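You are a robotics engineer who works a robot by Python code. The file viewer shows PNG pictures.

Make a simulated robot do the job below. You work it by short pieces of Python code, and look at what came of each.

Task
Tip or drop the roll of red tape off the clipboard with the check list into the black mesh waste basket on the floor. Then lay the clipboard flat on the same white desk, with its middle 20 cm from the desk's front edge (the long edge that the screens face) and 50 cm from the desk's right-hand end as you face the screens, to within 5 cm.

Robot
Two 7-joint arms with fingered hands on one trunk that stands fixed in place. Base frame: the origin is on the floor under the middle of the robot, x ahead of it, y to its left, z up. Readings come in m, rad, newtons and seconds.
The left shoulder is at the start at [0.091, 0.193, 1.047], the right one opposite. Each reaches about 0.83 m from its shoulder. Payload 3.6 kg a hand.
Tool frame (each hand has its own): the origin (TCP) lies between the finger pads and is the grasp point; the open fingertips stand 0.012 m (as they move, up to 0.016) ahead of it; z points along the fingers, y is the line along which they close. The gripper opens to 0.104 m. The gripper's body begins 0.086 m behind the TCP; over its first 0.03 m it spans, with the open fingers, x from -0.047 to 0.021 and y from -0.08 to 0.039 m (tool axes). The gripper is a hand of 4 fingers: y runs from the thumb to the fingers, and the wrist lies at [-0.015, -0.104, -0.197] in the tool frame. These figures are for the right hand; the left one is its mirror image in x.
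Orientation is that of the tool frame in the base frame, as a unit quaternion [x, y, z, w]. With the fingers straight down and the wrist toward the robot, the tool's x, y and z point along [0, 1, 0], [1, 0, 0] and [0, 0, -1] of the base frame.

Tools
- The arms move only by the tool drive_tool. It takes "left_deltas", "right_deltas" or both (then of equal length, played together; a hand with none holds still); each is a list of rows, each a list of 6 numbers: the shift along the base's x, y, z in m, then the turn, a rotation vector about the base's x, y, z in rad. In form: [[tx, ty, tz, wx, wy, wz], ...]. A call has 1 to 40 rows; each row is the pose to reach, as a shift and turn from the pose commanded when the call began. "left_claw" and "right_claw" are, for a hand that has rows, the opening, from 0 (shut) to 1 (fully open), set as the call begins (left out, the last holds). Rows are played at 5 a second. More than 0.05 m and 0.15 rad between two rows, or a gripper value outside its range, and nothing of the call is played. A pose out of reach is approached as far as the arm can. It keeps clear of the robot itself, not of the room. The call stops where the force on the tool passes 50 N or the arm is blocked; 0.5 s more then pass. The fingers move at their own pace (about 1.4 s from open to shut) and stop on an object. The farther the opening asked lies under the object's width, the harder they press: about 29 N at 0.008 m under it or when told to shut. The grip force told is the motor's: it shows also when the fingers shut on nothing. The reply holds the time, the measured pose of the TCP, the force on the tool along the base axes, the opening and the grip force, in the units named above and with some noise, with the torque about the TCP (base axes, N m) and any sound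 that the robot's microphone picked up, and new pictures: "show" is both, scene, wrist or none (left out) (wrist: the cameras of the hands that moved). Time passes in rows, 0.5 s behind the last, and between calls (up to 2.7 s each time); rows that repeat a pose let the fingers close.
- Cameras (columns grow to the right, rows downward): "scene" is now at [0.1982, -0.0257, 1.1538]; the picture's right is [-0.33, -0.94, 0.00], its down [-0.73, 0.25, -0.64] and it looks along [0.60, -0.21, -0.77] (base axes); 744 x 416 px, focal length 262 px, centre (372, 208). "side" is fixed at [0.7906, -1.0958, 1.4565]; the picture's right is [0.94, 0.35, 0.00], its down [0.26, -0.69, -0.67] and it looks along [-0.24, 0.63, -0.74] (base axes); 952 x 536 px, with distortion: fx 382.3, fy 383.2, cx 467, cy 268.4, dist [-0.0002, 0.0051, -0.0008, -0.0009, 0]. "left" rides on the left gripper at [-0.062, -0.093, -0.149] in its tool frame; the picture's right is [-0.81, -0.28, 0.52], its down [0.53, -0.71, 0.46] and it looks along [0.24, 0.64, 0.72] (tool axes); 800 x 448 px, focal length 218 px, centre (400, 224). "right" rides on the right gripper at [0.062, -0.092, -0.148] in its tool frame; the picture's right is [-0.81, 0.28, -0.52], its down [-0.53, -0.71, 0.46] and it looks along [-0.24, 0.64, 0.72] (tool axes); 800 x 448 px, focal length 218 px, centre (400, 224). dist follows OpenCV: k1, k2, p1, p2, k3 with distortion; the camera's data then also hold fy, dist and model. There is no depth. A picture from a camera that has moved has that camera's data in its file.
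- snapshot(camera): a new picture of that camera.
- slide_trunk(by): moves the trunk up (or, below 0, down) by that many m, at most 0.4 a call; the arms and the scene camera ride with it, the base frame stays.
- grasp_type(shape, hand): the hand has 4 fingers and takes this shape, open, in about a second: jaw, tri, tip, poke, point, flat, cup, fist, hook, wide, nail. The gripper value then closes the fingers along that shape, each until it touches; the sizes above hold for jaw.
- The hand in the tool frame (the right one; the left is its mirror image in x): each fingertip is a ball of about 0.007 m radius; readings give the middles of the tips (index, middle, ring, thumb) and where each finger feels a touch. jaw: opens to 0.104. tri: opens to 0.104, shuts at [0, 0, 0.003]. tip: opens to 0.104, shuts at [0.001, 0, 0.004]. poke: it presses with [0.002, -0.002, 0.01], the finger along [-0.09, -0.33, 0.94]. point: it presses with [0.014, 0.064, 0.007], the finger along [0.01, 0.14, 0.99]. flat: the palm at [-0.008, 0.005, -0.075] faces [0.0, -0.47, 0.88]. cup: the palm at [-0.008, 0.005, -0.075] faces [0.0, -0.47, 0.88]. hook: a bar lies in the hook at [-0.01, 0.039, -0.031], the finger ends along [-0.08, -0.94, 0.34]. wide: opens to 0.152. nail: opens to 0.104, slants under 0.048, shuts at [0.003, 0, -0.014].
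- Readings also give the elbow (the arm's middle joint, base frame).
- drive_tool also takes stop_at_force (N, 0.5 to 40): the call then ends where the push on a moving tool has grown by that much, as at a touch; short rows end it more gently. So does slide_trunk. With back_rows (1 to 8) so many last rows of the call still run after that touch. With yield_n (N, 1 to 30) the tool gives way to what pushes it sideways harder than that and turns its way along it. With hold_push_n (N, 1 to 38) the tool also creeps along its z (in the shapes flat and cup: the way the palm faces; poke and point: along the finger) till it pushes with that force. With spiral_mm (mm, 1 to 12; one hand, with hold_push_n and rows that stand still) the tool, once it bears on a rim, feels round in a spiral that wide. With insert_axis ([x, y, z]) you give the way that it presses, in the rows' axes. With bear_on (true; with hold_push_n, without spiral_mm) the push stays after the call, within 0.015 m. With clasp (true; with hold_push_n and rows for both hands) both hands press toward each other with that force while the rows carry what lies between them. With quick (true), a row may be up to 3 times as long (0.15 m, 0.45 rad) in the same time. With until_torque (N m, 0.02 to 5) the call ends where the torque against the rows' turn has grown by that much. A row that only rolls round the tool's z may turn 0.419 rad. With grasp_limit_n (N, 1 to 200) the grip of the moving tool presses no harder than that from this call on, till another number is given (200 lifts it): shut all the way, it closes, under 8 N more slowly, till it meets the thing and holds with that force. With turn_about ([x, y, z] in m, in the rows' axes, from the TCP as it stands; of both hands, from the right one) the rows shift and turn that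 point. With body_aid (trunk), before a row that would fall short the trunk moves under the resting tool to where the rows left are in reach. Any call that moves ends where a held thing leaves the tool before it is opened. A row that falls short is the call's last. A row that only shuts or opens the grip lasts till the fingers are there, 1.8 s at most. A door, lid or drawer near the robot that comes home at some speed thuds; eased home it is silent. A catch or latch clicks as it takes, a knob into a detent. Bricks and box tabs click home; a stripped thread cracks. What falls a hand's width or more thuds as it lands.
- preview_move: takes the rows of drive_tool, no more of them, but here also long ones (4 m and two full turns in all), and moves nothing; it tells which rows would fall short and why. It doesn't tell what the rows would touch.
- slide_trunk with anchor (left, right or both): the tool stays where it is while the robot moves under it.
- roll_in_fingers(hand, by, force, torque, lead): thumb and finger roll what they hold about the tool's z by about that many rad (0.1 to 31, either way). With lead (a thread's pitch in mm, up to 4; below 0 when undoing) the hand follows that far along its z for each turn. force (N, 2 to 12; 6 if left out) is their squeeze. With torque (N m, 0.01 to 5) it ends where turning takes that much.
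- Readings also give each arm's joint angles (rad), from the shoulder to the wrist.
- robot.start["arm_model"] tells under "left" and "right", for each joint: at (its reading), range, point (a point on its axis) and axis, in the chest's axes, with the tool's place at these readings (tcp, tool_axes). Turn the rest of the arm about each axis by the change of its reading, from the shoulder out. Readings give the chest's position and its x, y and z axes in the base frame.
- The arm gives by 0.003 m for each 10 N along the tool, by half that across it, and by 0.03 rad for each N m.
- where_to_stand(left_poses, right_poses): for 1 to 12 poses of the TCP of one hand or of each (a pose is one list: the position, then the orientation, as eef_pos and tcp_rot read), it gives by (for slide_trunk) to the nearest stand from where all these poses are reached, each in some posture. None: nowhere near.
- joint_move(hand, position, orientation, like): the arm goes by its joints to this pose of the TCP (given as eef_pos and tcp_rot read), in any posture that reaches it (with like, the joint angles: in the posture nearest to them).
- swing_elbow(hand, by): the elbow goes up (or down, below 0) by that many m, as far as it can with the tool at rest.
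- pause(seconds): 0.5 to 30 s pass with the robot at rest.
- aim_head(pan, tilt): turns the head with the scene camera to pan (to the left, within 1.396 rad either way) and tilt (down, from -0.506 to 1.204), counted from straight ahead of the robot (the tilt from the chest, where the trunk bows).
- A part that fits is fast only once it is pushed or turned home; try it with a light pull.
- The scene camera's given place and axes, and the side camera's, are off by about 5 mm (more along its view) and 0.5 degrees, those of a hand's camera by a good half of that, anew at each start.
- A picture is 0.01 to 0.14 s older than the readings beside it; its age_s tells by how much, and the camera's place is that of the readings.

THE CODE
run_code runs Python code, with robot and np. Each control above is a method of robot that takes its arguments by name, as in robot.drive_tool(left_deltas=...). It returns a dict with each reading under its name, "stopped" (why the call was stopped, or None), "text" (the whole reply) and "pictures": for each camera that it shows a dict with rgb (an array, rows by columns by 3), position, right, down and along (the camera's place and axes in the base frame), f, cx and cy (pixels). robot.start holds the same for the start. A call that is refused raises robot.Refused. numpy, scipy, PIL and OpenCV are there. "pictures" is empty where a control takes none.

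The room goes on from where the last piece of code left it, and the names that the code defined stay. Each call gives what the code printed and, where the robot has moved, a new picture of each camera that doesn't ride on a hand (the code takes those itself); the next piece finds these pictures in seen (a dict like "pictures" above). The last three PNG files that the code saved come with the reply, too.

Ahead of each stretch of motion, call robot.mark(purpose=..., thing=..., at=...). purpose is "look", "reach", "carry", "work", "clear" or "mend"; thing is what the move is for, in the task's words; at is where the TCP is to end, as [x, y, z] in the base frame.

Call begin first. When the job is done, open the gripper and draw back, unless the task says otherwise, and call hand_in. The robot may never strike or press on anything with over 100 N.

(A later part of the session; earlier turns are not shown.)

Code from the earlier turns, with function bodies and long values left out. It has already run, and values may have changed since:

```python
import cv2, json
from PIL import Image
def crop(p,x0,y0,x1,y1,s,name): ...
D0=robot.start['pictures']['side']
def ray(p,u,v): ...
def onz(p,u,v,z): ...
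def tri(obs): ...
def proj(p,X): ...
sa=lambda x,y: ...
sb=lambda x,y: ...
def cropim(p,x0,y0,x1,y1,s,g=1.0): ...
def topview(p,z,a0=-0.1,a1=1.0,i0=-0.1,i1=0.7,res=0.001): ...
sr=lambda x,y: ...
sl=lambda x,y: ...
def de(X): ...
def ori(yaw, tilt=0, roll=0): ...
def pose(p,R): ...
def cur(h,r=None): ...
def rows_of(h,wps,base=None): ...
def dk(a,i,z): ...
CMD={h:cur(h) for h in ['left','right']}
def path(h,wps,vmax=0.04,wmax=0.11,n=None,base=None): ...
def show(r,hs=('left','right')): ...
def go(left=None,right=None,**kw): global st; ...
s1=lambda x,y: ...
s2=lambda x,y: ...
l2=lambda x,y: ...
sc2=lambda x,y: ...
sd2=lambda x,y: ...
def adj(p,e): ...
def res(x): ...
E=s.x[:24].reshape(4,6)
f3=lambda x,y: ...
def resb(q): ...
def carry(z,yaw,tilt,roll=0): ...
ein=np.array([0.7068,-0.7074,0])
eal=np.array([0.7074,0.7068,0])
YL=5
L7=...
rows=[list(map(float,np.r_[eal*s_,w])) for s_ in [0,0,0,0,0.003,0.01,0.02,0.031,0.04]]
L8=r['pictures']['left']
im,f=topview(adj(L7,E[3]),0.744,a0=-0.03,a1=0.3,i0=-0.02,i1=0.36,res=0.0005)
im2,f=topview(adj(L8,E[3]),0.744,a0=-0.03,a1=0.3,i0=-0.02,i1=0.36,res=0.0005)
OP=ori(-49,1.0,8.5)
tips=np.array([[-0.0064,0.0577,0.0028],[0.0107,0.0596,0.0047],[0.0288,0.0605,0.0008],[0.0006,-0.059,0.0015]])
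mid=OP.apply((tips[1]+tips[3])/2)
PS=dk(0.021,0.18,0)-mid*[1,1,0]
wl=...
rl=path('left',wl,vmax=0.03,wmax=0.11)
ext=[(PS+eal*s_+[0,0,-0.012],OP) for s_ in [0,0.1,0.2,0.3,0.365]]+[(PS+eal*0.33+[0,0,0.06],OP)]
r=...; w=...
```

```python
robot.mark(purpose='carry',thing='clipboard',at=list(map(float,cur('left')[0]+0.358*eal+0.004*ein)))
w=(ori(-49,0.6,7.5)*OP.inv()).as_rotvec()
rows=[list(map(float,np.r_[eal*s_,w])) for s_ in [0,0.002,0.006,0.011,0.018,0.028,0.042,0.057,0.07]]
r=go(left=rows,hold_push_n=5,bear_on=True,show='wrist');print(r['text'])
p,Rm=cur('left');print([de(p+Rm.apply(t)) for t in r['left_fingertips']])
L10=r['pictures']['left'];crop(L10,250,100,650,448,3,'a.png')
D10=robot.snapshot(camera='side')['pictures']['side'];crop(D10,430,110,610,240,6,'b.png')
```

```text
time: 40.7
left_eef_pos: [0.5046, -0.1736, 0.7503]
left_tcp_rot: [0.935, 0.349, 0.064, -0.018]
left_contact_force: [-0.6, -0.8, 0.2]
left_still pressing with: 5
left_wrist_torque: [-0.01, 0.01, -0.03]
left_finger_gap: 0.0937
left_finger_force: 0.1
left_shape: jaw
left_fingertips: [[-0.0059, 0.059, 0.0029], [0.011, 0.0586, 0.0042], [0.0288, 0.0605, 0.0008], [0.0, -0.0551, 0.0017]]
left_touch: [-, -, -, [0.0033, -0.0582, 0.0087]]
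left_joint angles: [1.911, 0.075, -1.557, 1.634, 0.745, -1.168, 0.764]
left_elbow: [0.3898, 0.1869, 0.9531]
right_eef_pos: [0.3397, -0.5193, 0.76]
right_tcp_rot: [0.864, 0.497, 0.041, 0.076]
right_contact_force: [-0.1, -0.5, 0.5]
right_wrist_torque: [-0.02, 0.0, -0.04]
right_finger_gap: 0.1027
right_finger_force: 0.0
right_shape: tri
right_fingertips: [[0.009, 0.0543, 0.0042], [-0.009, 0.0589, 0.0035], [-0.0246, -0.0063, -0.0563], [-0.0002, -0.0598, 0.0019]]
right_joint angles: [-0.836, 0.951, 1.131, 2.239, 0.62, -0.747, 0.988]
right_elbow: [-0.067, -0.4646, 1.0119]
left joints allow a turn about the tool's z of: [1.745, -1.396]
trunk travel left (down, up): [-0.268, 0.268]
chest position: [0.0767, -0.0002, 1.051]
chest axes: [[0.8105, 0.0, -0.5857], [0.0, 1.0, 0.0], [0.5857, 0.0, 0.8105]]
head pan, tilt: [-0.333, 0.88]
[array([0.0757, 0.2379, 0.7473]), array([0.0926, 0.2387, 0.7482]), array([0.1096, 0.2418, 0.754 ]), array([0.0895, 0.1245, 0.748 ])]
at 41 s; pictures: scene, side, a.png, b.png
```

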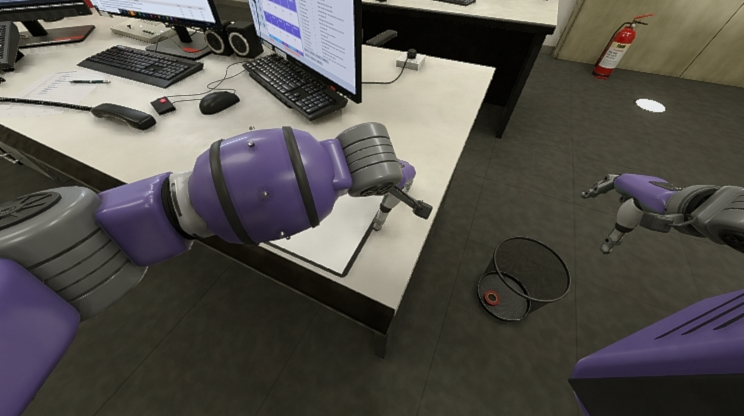

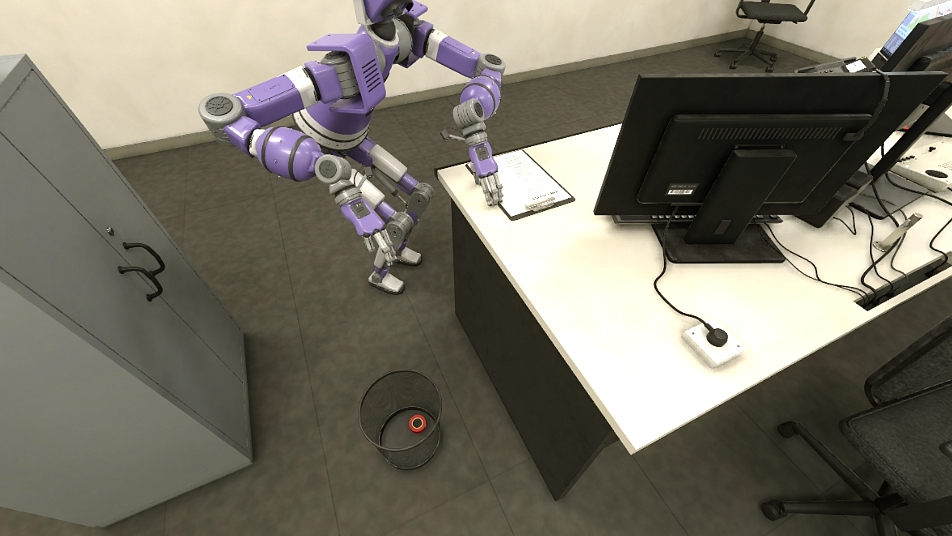

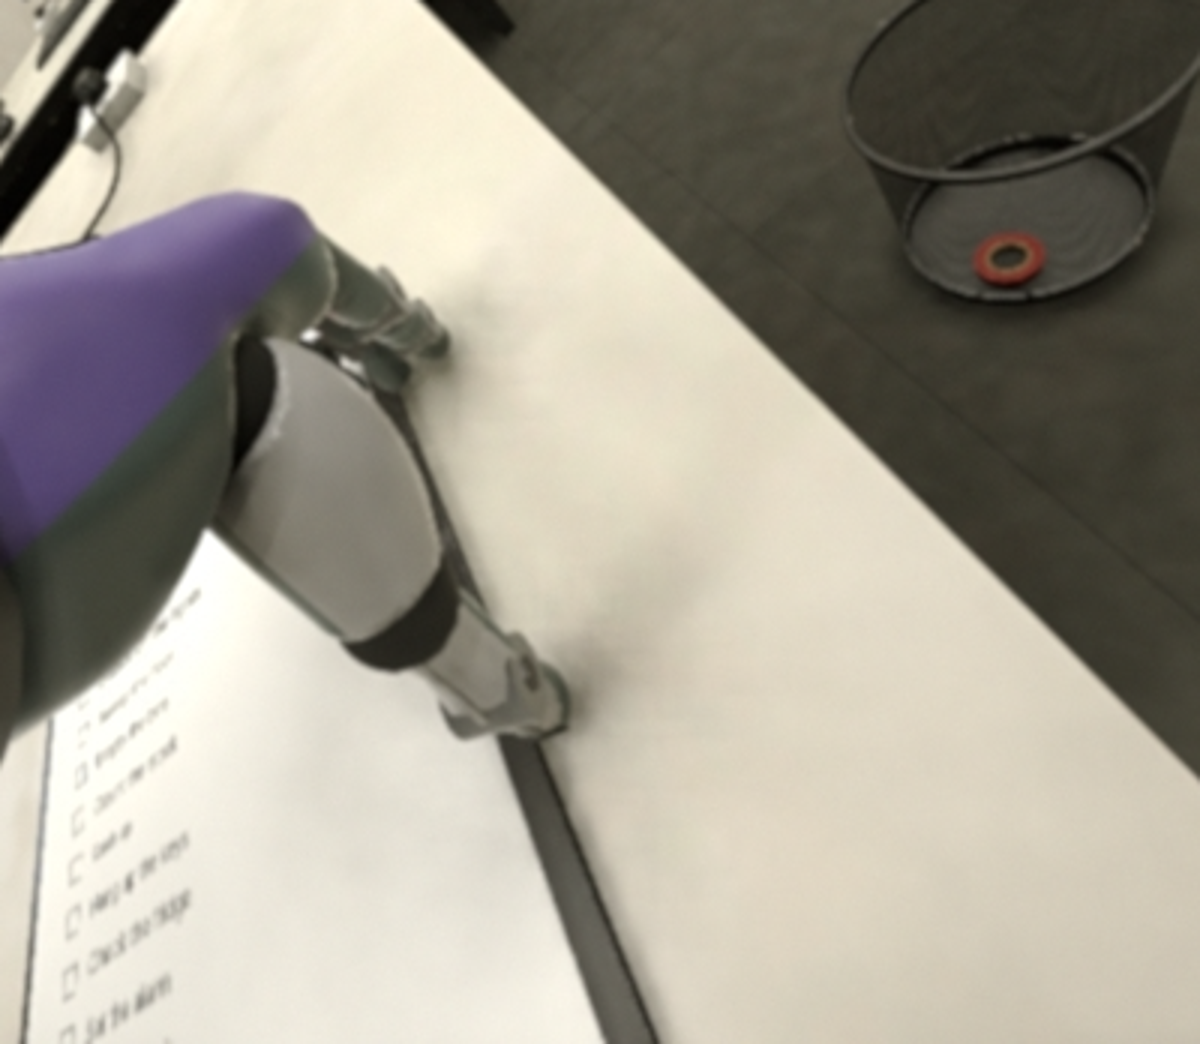

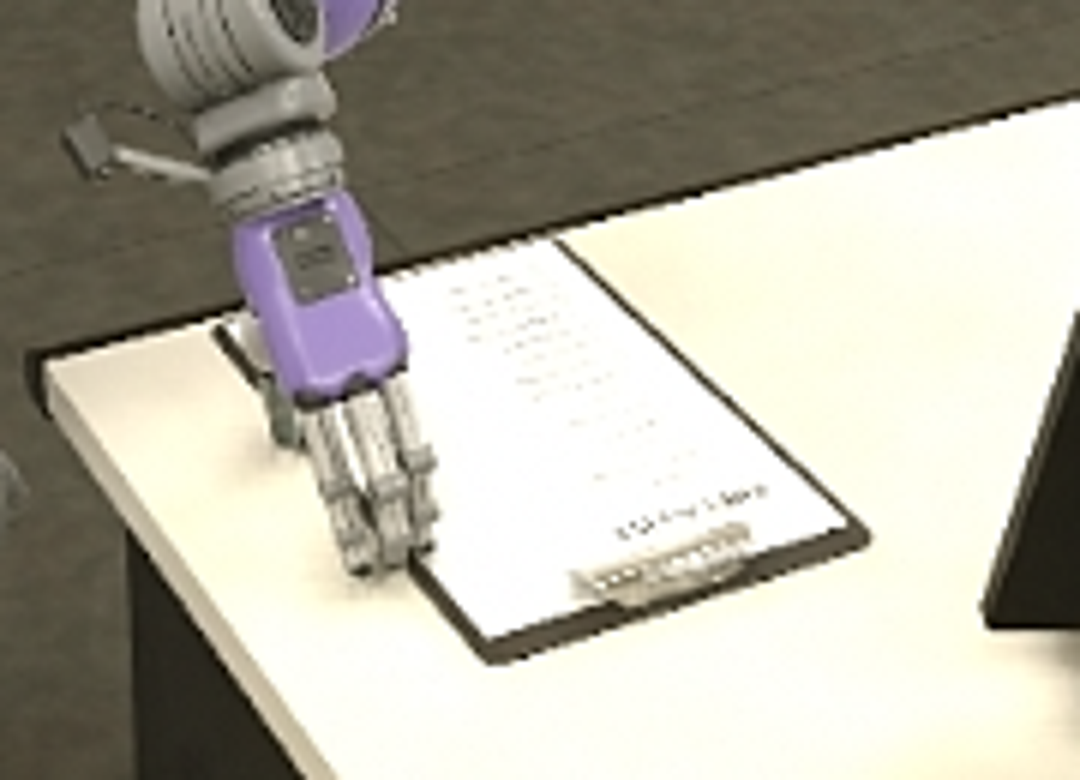

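```python
q=adj(D10,E[1])
cs=[de(onz(q,430+x/6-.5,110+y/6-.5,0.743)) for x,y in [(208,327),(562,232),(878,543),(493,667)]];print(np.array(cs),np.mean(cs,0))
q=adj(D0,E[1]);cs0=[de(onz(q,*sb(*a)[1:],0.743)) for a in [(238,292),(595,198),(900,515),(497,645)]];print(np.array(cs0),np.mean(cs0,0))
S10=seen['scene'];im,f=topview(adj(S10,E[0]),0.743,a0=-0.05,a1=0.5,i0=-0.07,i1=0.4)
im2,f=topview(adj(D10,E[1]),0.743,a0=-0.05,a1=0.5,i0=-0.07,i1=0.4)
for I in (im,im2): cv2.rectangle(I,f(0.213-0.114,0.172-0.159),f(0.213+0.114,0.172+0.159),(0,200,0),1)
Image.fromarray(np.hstack([im,im2])).save('a.png')
rows=[list(map(float,np.r_[eal*s_,0,0,0])) for s_ in np.linspace(0.03,0.29,10)]
print(robot.preview_move(left_deltas=rows)['text'])
```

```text
[[0.094  0.0105 0.743 ]
 [0.3255 0.0049 0.743 ]
 [0.3214 0.3271 0.743 ]
 [0.0985 0.3302 0.743 ]] [0.2098 0.1682 0.743 ]
[[0.0385 0.0126 0.743 ]
 [0.2649 0.0088 0.743 ]
 [0.262  0.3282 0.743 ]
 [0.0359 0.3315 0.743 ]] [0.1503 0.1703 0.743 ]
every row is in reach
left fingertips at the last pose, as now bent (base frame): [[0.745, -0.017, 0.744], [0.758, -0.006, 0.746], [0.77, 0.004, 0.752], [0.673, 0.073, 0.746]]
at 43 s; pictures: scene, side, a.png
```

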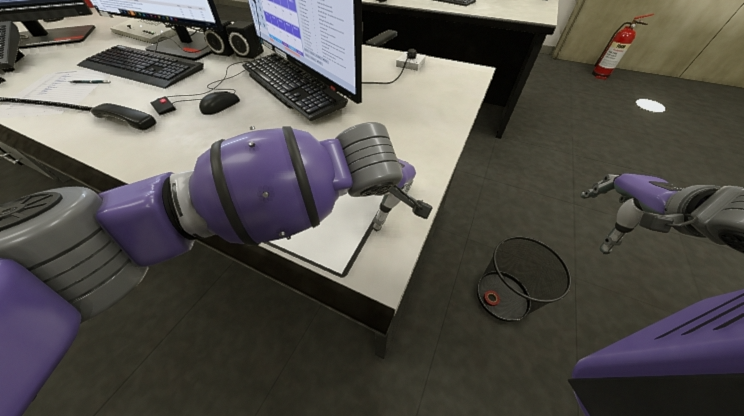

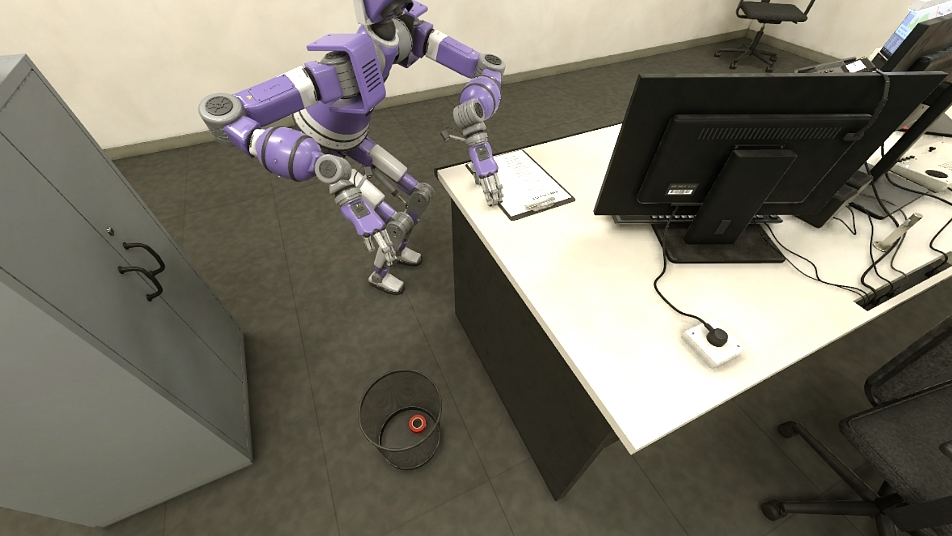

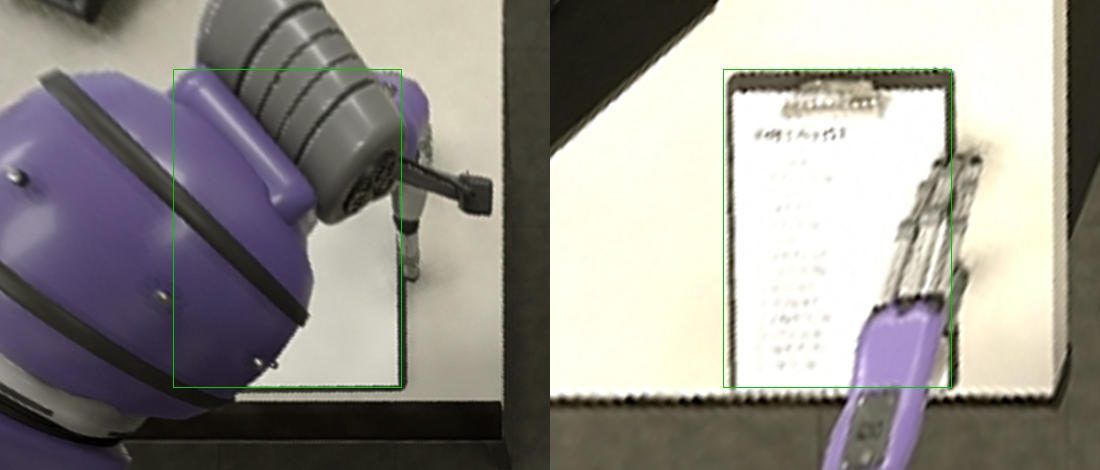

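```python
n=19;v=np.minimum(1,np.minimum((np.arange(n)+.7)/3,(n-np.arange(n)-.3)/3.5));t=np.cumsum(v)/v.sum()
D=0.29*eal+0.007*ein
robot.mark(purpose='carry',thing='clipboard',at=list(map(float,cur('left')[0]+D)))
r=go(left=[list(map(float,np.r_[D*k,0,0,0])) for k in t],hold_push_n=5,show='wrist');print(r['text'])
p,Rm=cur('left');print([de(p+Rm.apply(t_)) for t_ in r['left_fingertips']])
L11=r['pictures']['left'];crop(L11,0,0,800,448,2,'b.png')
S11=robot.snapshot(camera='scene')['pictures']['scene'];D11=robot.snapshot(camera='side')['pictures']['side']
ims=[]
for pc,e in ((S11,E[0]),(D11,E[1]),(L11,E[3])):
    im,f=topview(adj(pc,e),0.743,a0=0.2,a1=0.8,i0=-0.07,i1=0.45);im=np.ascontiguousarray(im)
    cv2.rectangle(im,f(0.5-0.114,0.175-0.159),f(0.5+0.114,0.175+0.159),(0,200,0),1);ims.append(im)
Image.fromarray(np.hstack(ims)).save('a.png')
```

```text
time: 47.8
left_eef_pos: [0.7159, 0.025, 0.7505]
left_tcp_rot: [0.935, 0.349, 0.064, -0.018]
left_contact_force: [-0.9, -0.7, 2.2]
left_wrist_torque: [0.02, -0.04, -0.03]
left_finger_gap: 0.1001
left_finger_force: 0.1
left_shape: jaw
left_fingertips: [[-0.0059, 0.059, 0.0029], [0.011, 0.0586, 0.0042], [0.0288, 0.0605, 0.0008], [-0.0011, -0.0592, 0.001]]
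left_touch: [-, [0.0098, 0.061, 0.011], -, [0.0036, -0.0602, 0.0064]]
left_joint angles: [1.93, 0.279, -1.358, 0.953, 1.312, -0.864, -0.26]
left_elbow: [0.3922, 0.25, 0.9655]
right_eef_pos: [0.3396, -0.5193, 0.76]
right_tcp_rot: [0.864, 0.497, 0.041, 0.076]
right_contact_force: [-1.2, -0.1, -0.1]
right_wrist_torque: [0.02, -0.01, 0.01]
right_finger_gap: 0.1027
right_finger_force: 0.2
right_shape: tri
right_fingertips: [[0.009, 0.0543, 0.0042], [-0.009, 0.0589, 0.0035], [-0.0246, -0.0063, -0.0563], [-0.0002, -0.0598, 0.0019]]
right_joint angles: [-0.836, 0.951, 1.131, 2.239, 0.62, -0.747, 0.988]
right_elbow: [-0.067, -0.4646, 1.0119]
left joints allow a turn about the tool's z of: [0.349, -1.745]
trunk travel left (down, up): [-0.268, 0.268]
chest position: [0.0765, -0.0003, 1.051]
chest axes: [[0.8106, 0.0, -0.5855], [0.0, 1.0, 0.0001], [0.5855, 0.0, 0.8106]]
head pan, tilt: [-0.333, 0.88]
[array([0.3655, 0.2468, 0.7475]), array([0.3825, 0.2476, 0.7484]), array([0.3995, 0.2506, 0.7542]), array([0.3785, 0.1292, 0.7487])]
at 48 s; pictures: scene, side, b.png, a.png
```

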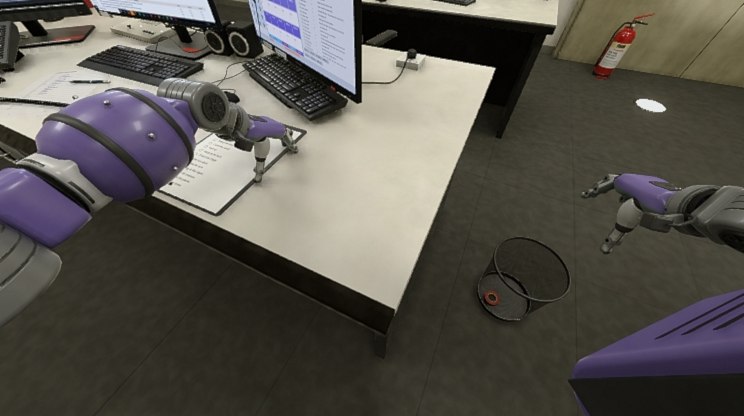

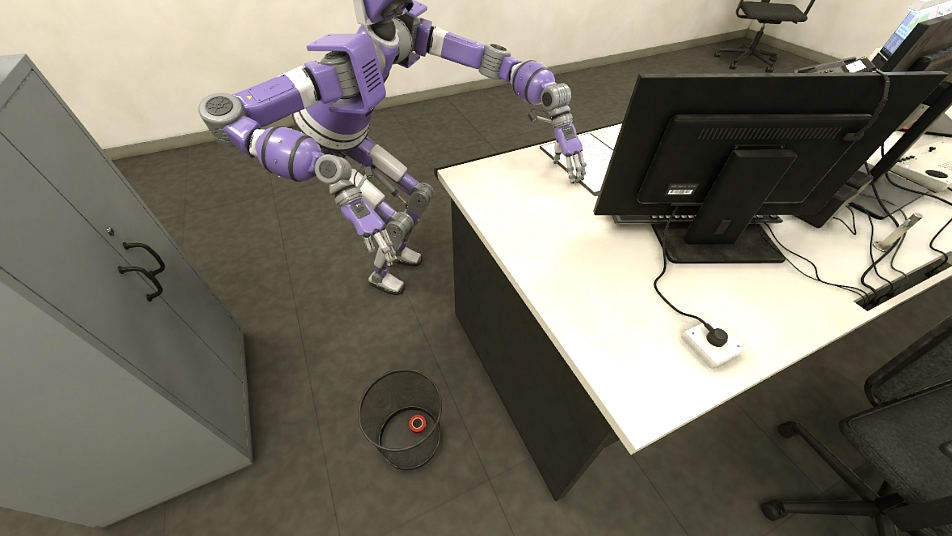

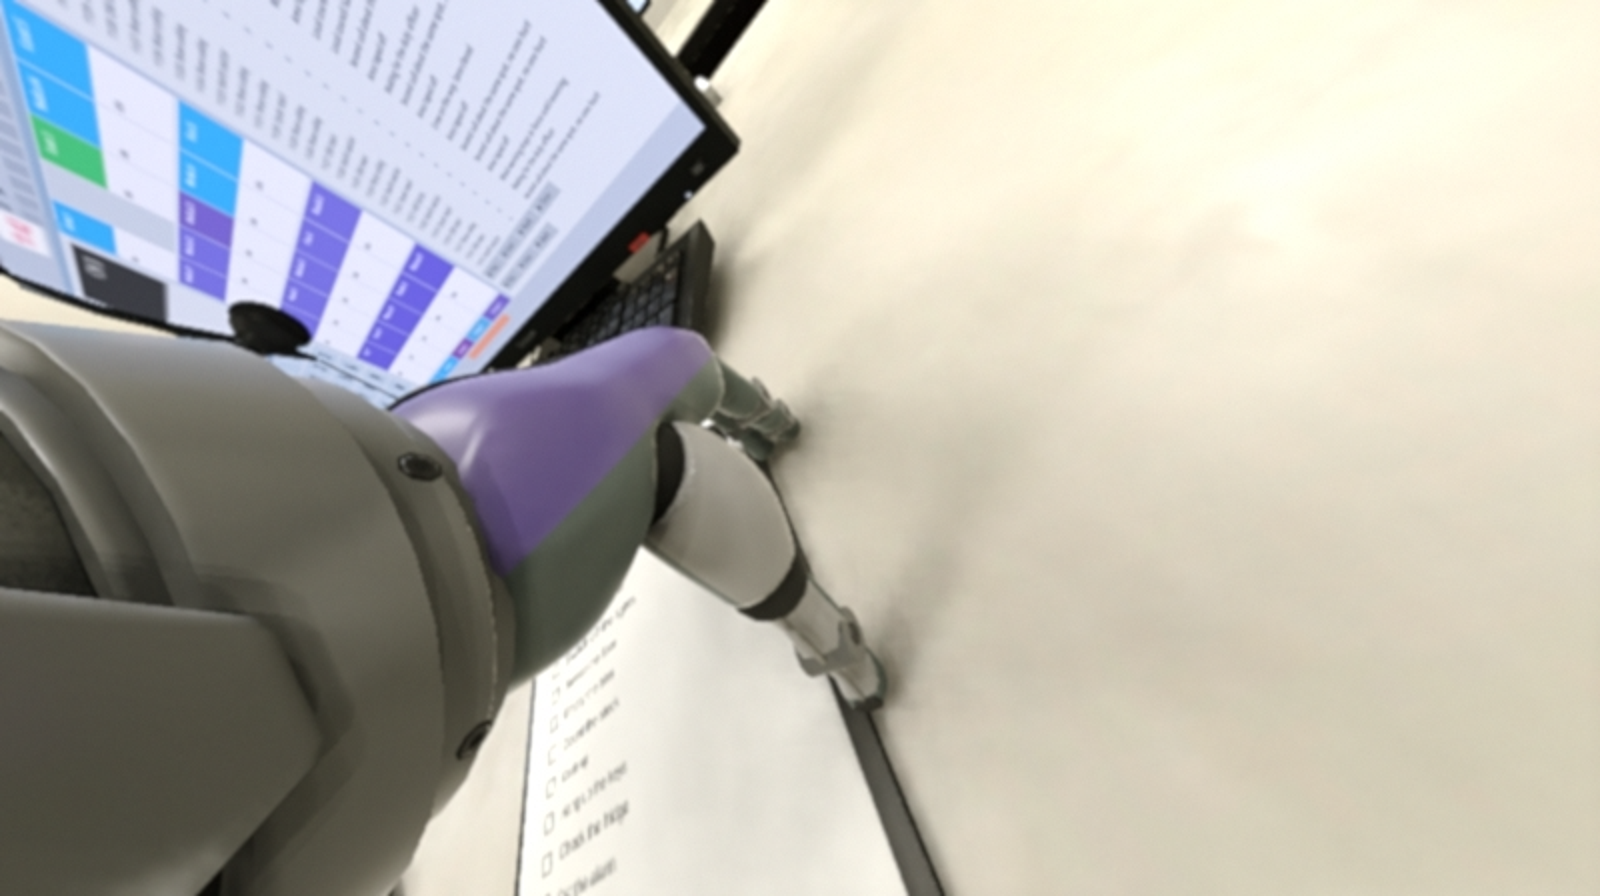

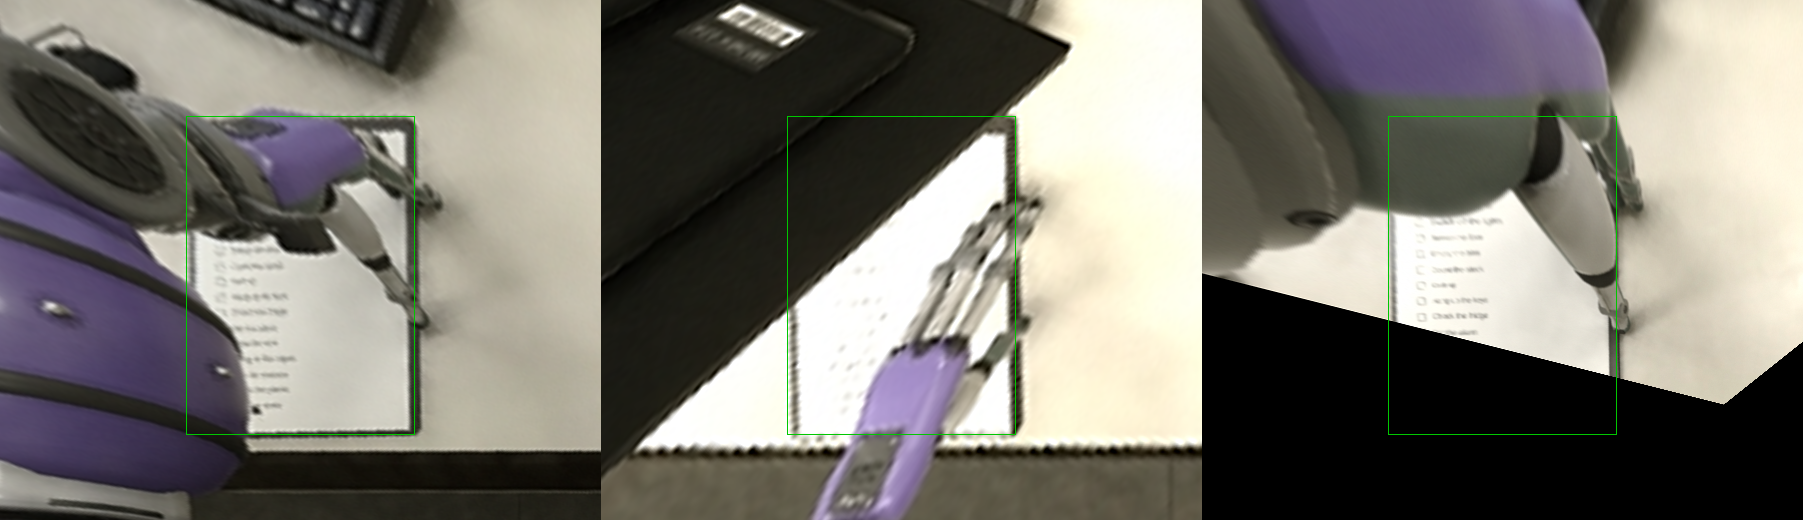

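```python
p,Rm=cur('left')
END=[0.47,0.24,0.90]
wl=[(p-0.008*eal+[0,0,0.03],Rm),(np.array([0.63,0.08,0.86]),ori(-30,2,4)),(END,ori(0,5,0))]
rl=path('left',wl,vmax=0.035);pv=robot.preview_move(left_deltas=rl)['text'];print(len(rl),pv)
if pv.startswith('every'):
    robot.mark(purpose='clear',thing='clipboard',at=END)
    r=go(left=rl,left_claw=1.0,show='wrist');show(r);print('heard' in r['text'])
    L12=r['pictures']['left'];S12=robot.snapshot(camera='scene')['pictures']['scene'];D12=robot.snapshot(camera='side')['pictures']['side']
    ims=[]
    for pc,e in ((S12,E[0]),(L12,E[3])):
        im,f=topview(adj(pc,e),0.743,a0=-0.05,a1=0.85,i0=-0.07,i1=0.5);im=np.ascontiguousarray(im)
        cv2.rectangle(im,f(0.5-0.114,0.175-0.159),f(0.5+0.114,0.175+0.159),(0,200,0),1)
        cv2.line(im,f(0,0),f(1,0),(255,0,0),1);cv2.line(im,f(0,0),f(0,1),(255,0,0),1);ims.append(im)
    Image.fromarray(np.hstack(ims)).save('a.png')
    crop(S12,0,0,744,416,2,'b.png')
    Image.fromarray(np.clip(3*np.abs(D12['rgb'].astype(int)-D0['rgb'].astype(int)),0,255).astype(np.uint8)).save('c.png')
```

```text
15 every row is in reach
left fingertips at the last pose, as now bent (base frame): [[0.528, 0.235, 0.901], [0.528, 0.252, 0.9], [0.529, 0.269, 0.904], [0.41, 0.24, 0.893]]
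t 51.1 stopped None
left [0.4696, 0.2419, 0.8998] [0.705, 0.708, 0.033, 0.031] F [0.0, 0.1, 0.0] gap 0.104 grip 0.0 elbow [0.1895, 0.4931, 1.032]
right [0.3396, -0.5192, 0.76] [0.864, 0.497, 0.041, 0.076] F [-1.0, 0.0, 0.4] gap 0.1027 grip 0.0 elbow [-0.0631, -0.4629, 1.0078]
False
at 51 s; pictures: scene, side, a.png, b.png, c.png
```

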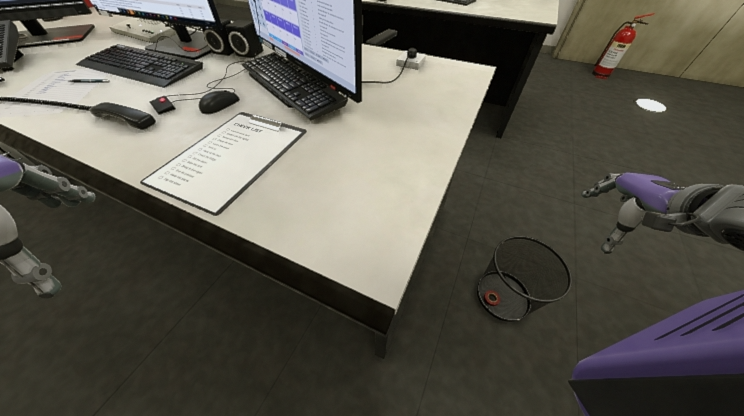

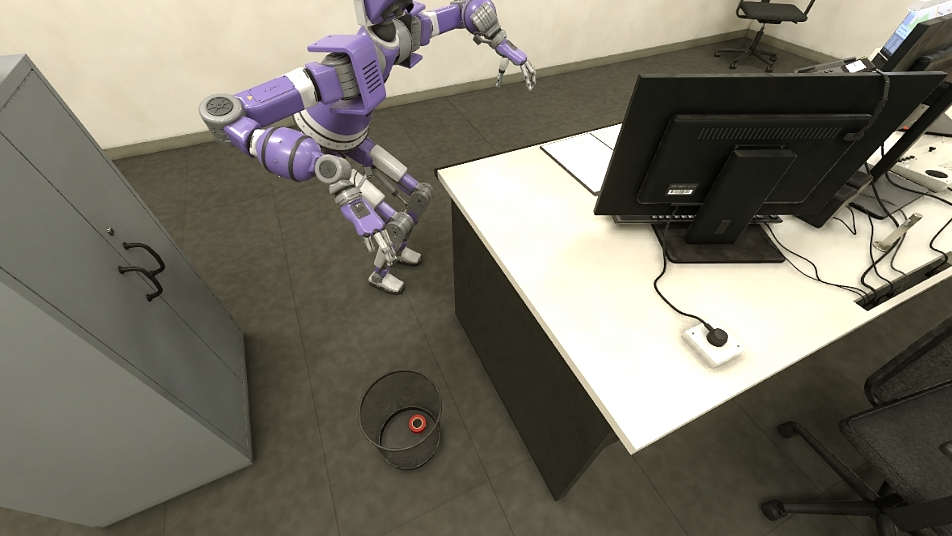

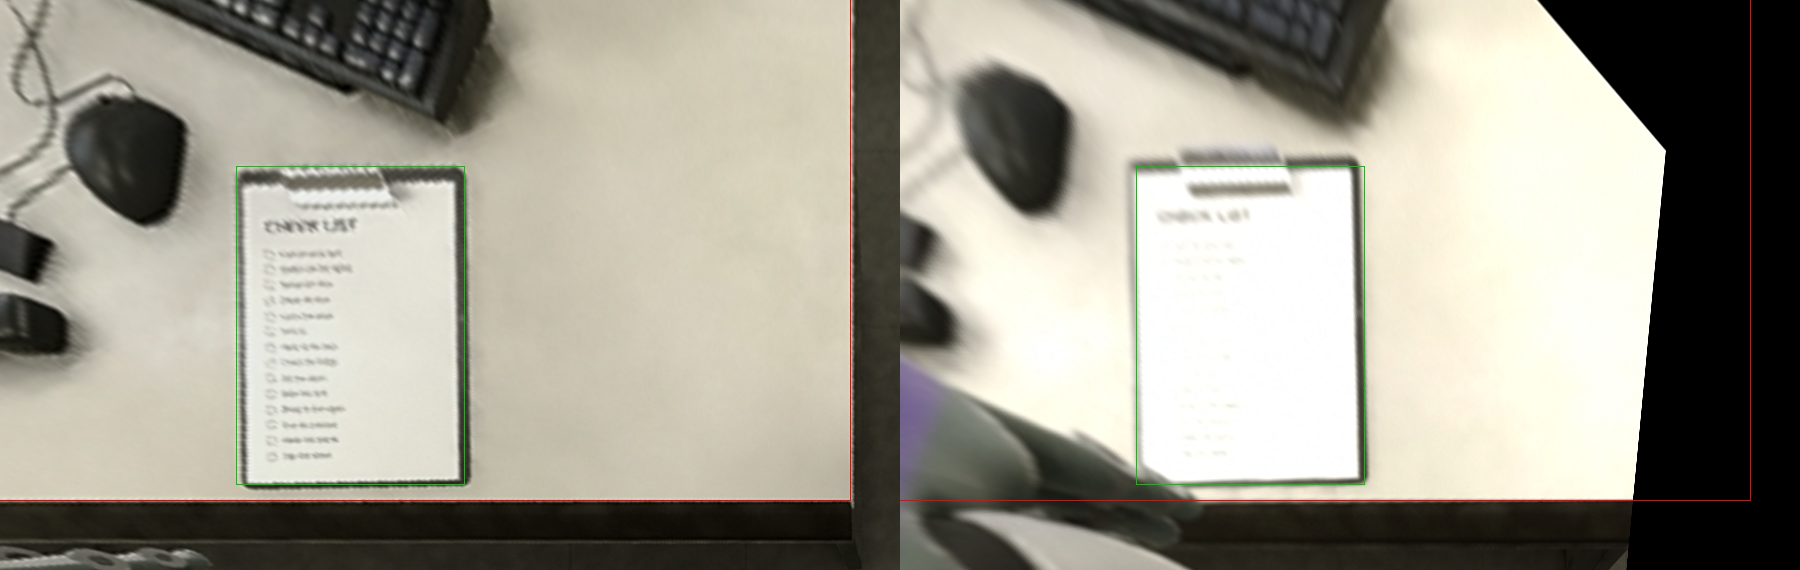

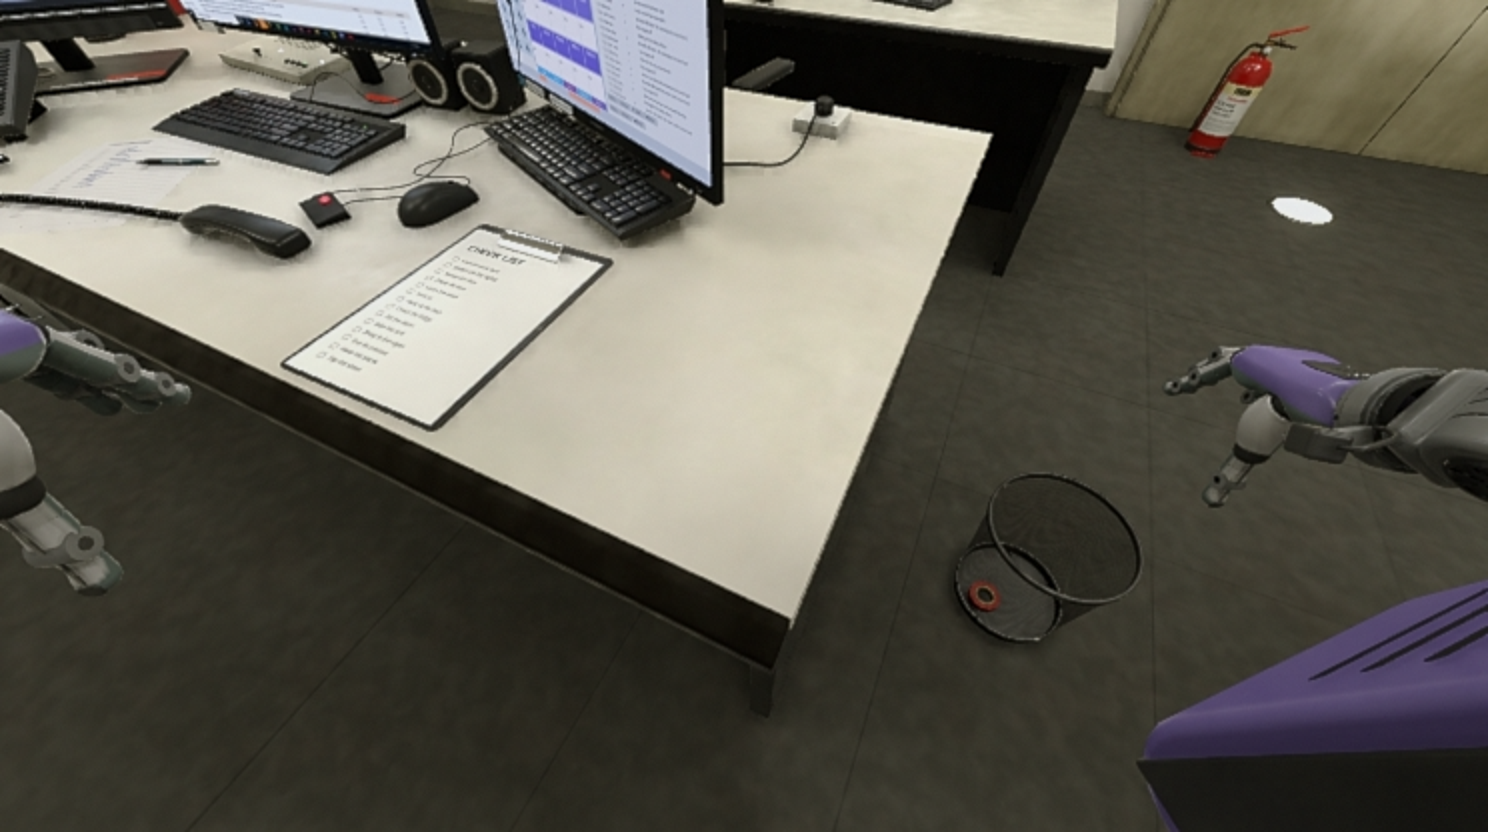

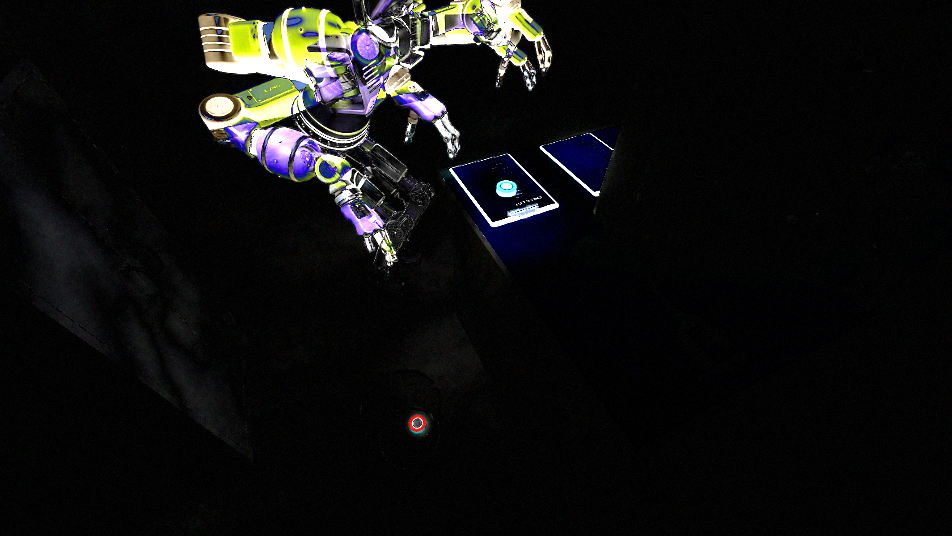

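Request:
hand_in()

```text
Handed in.
```

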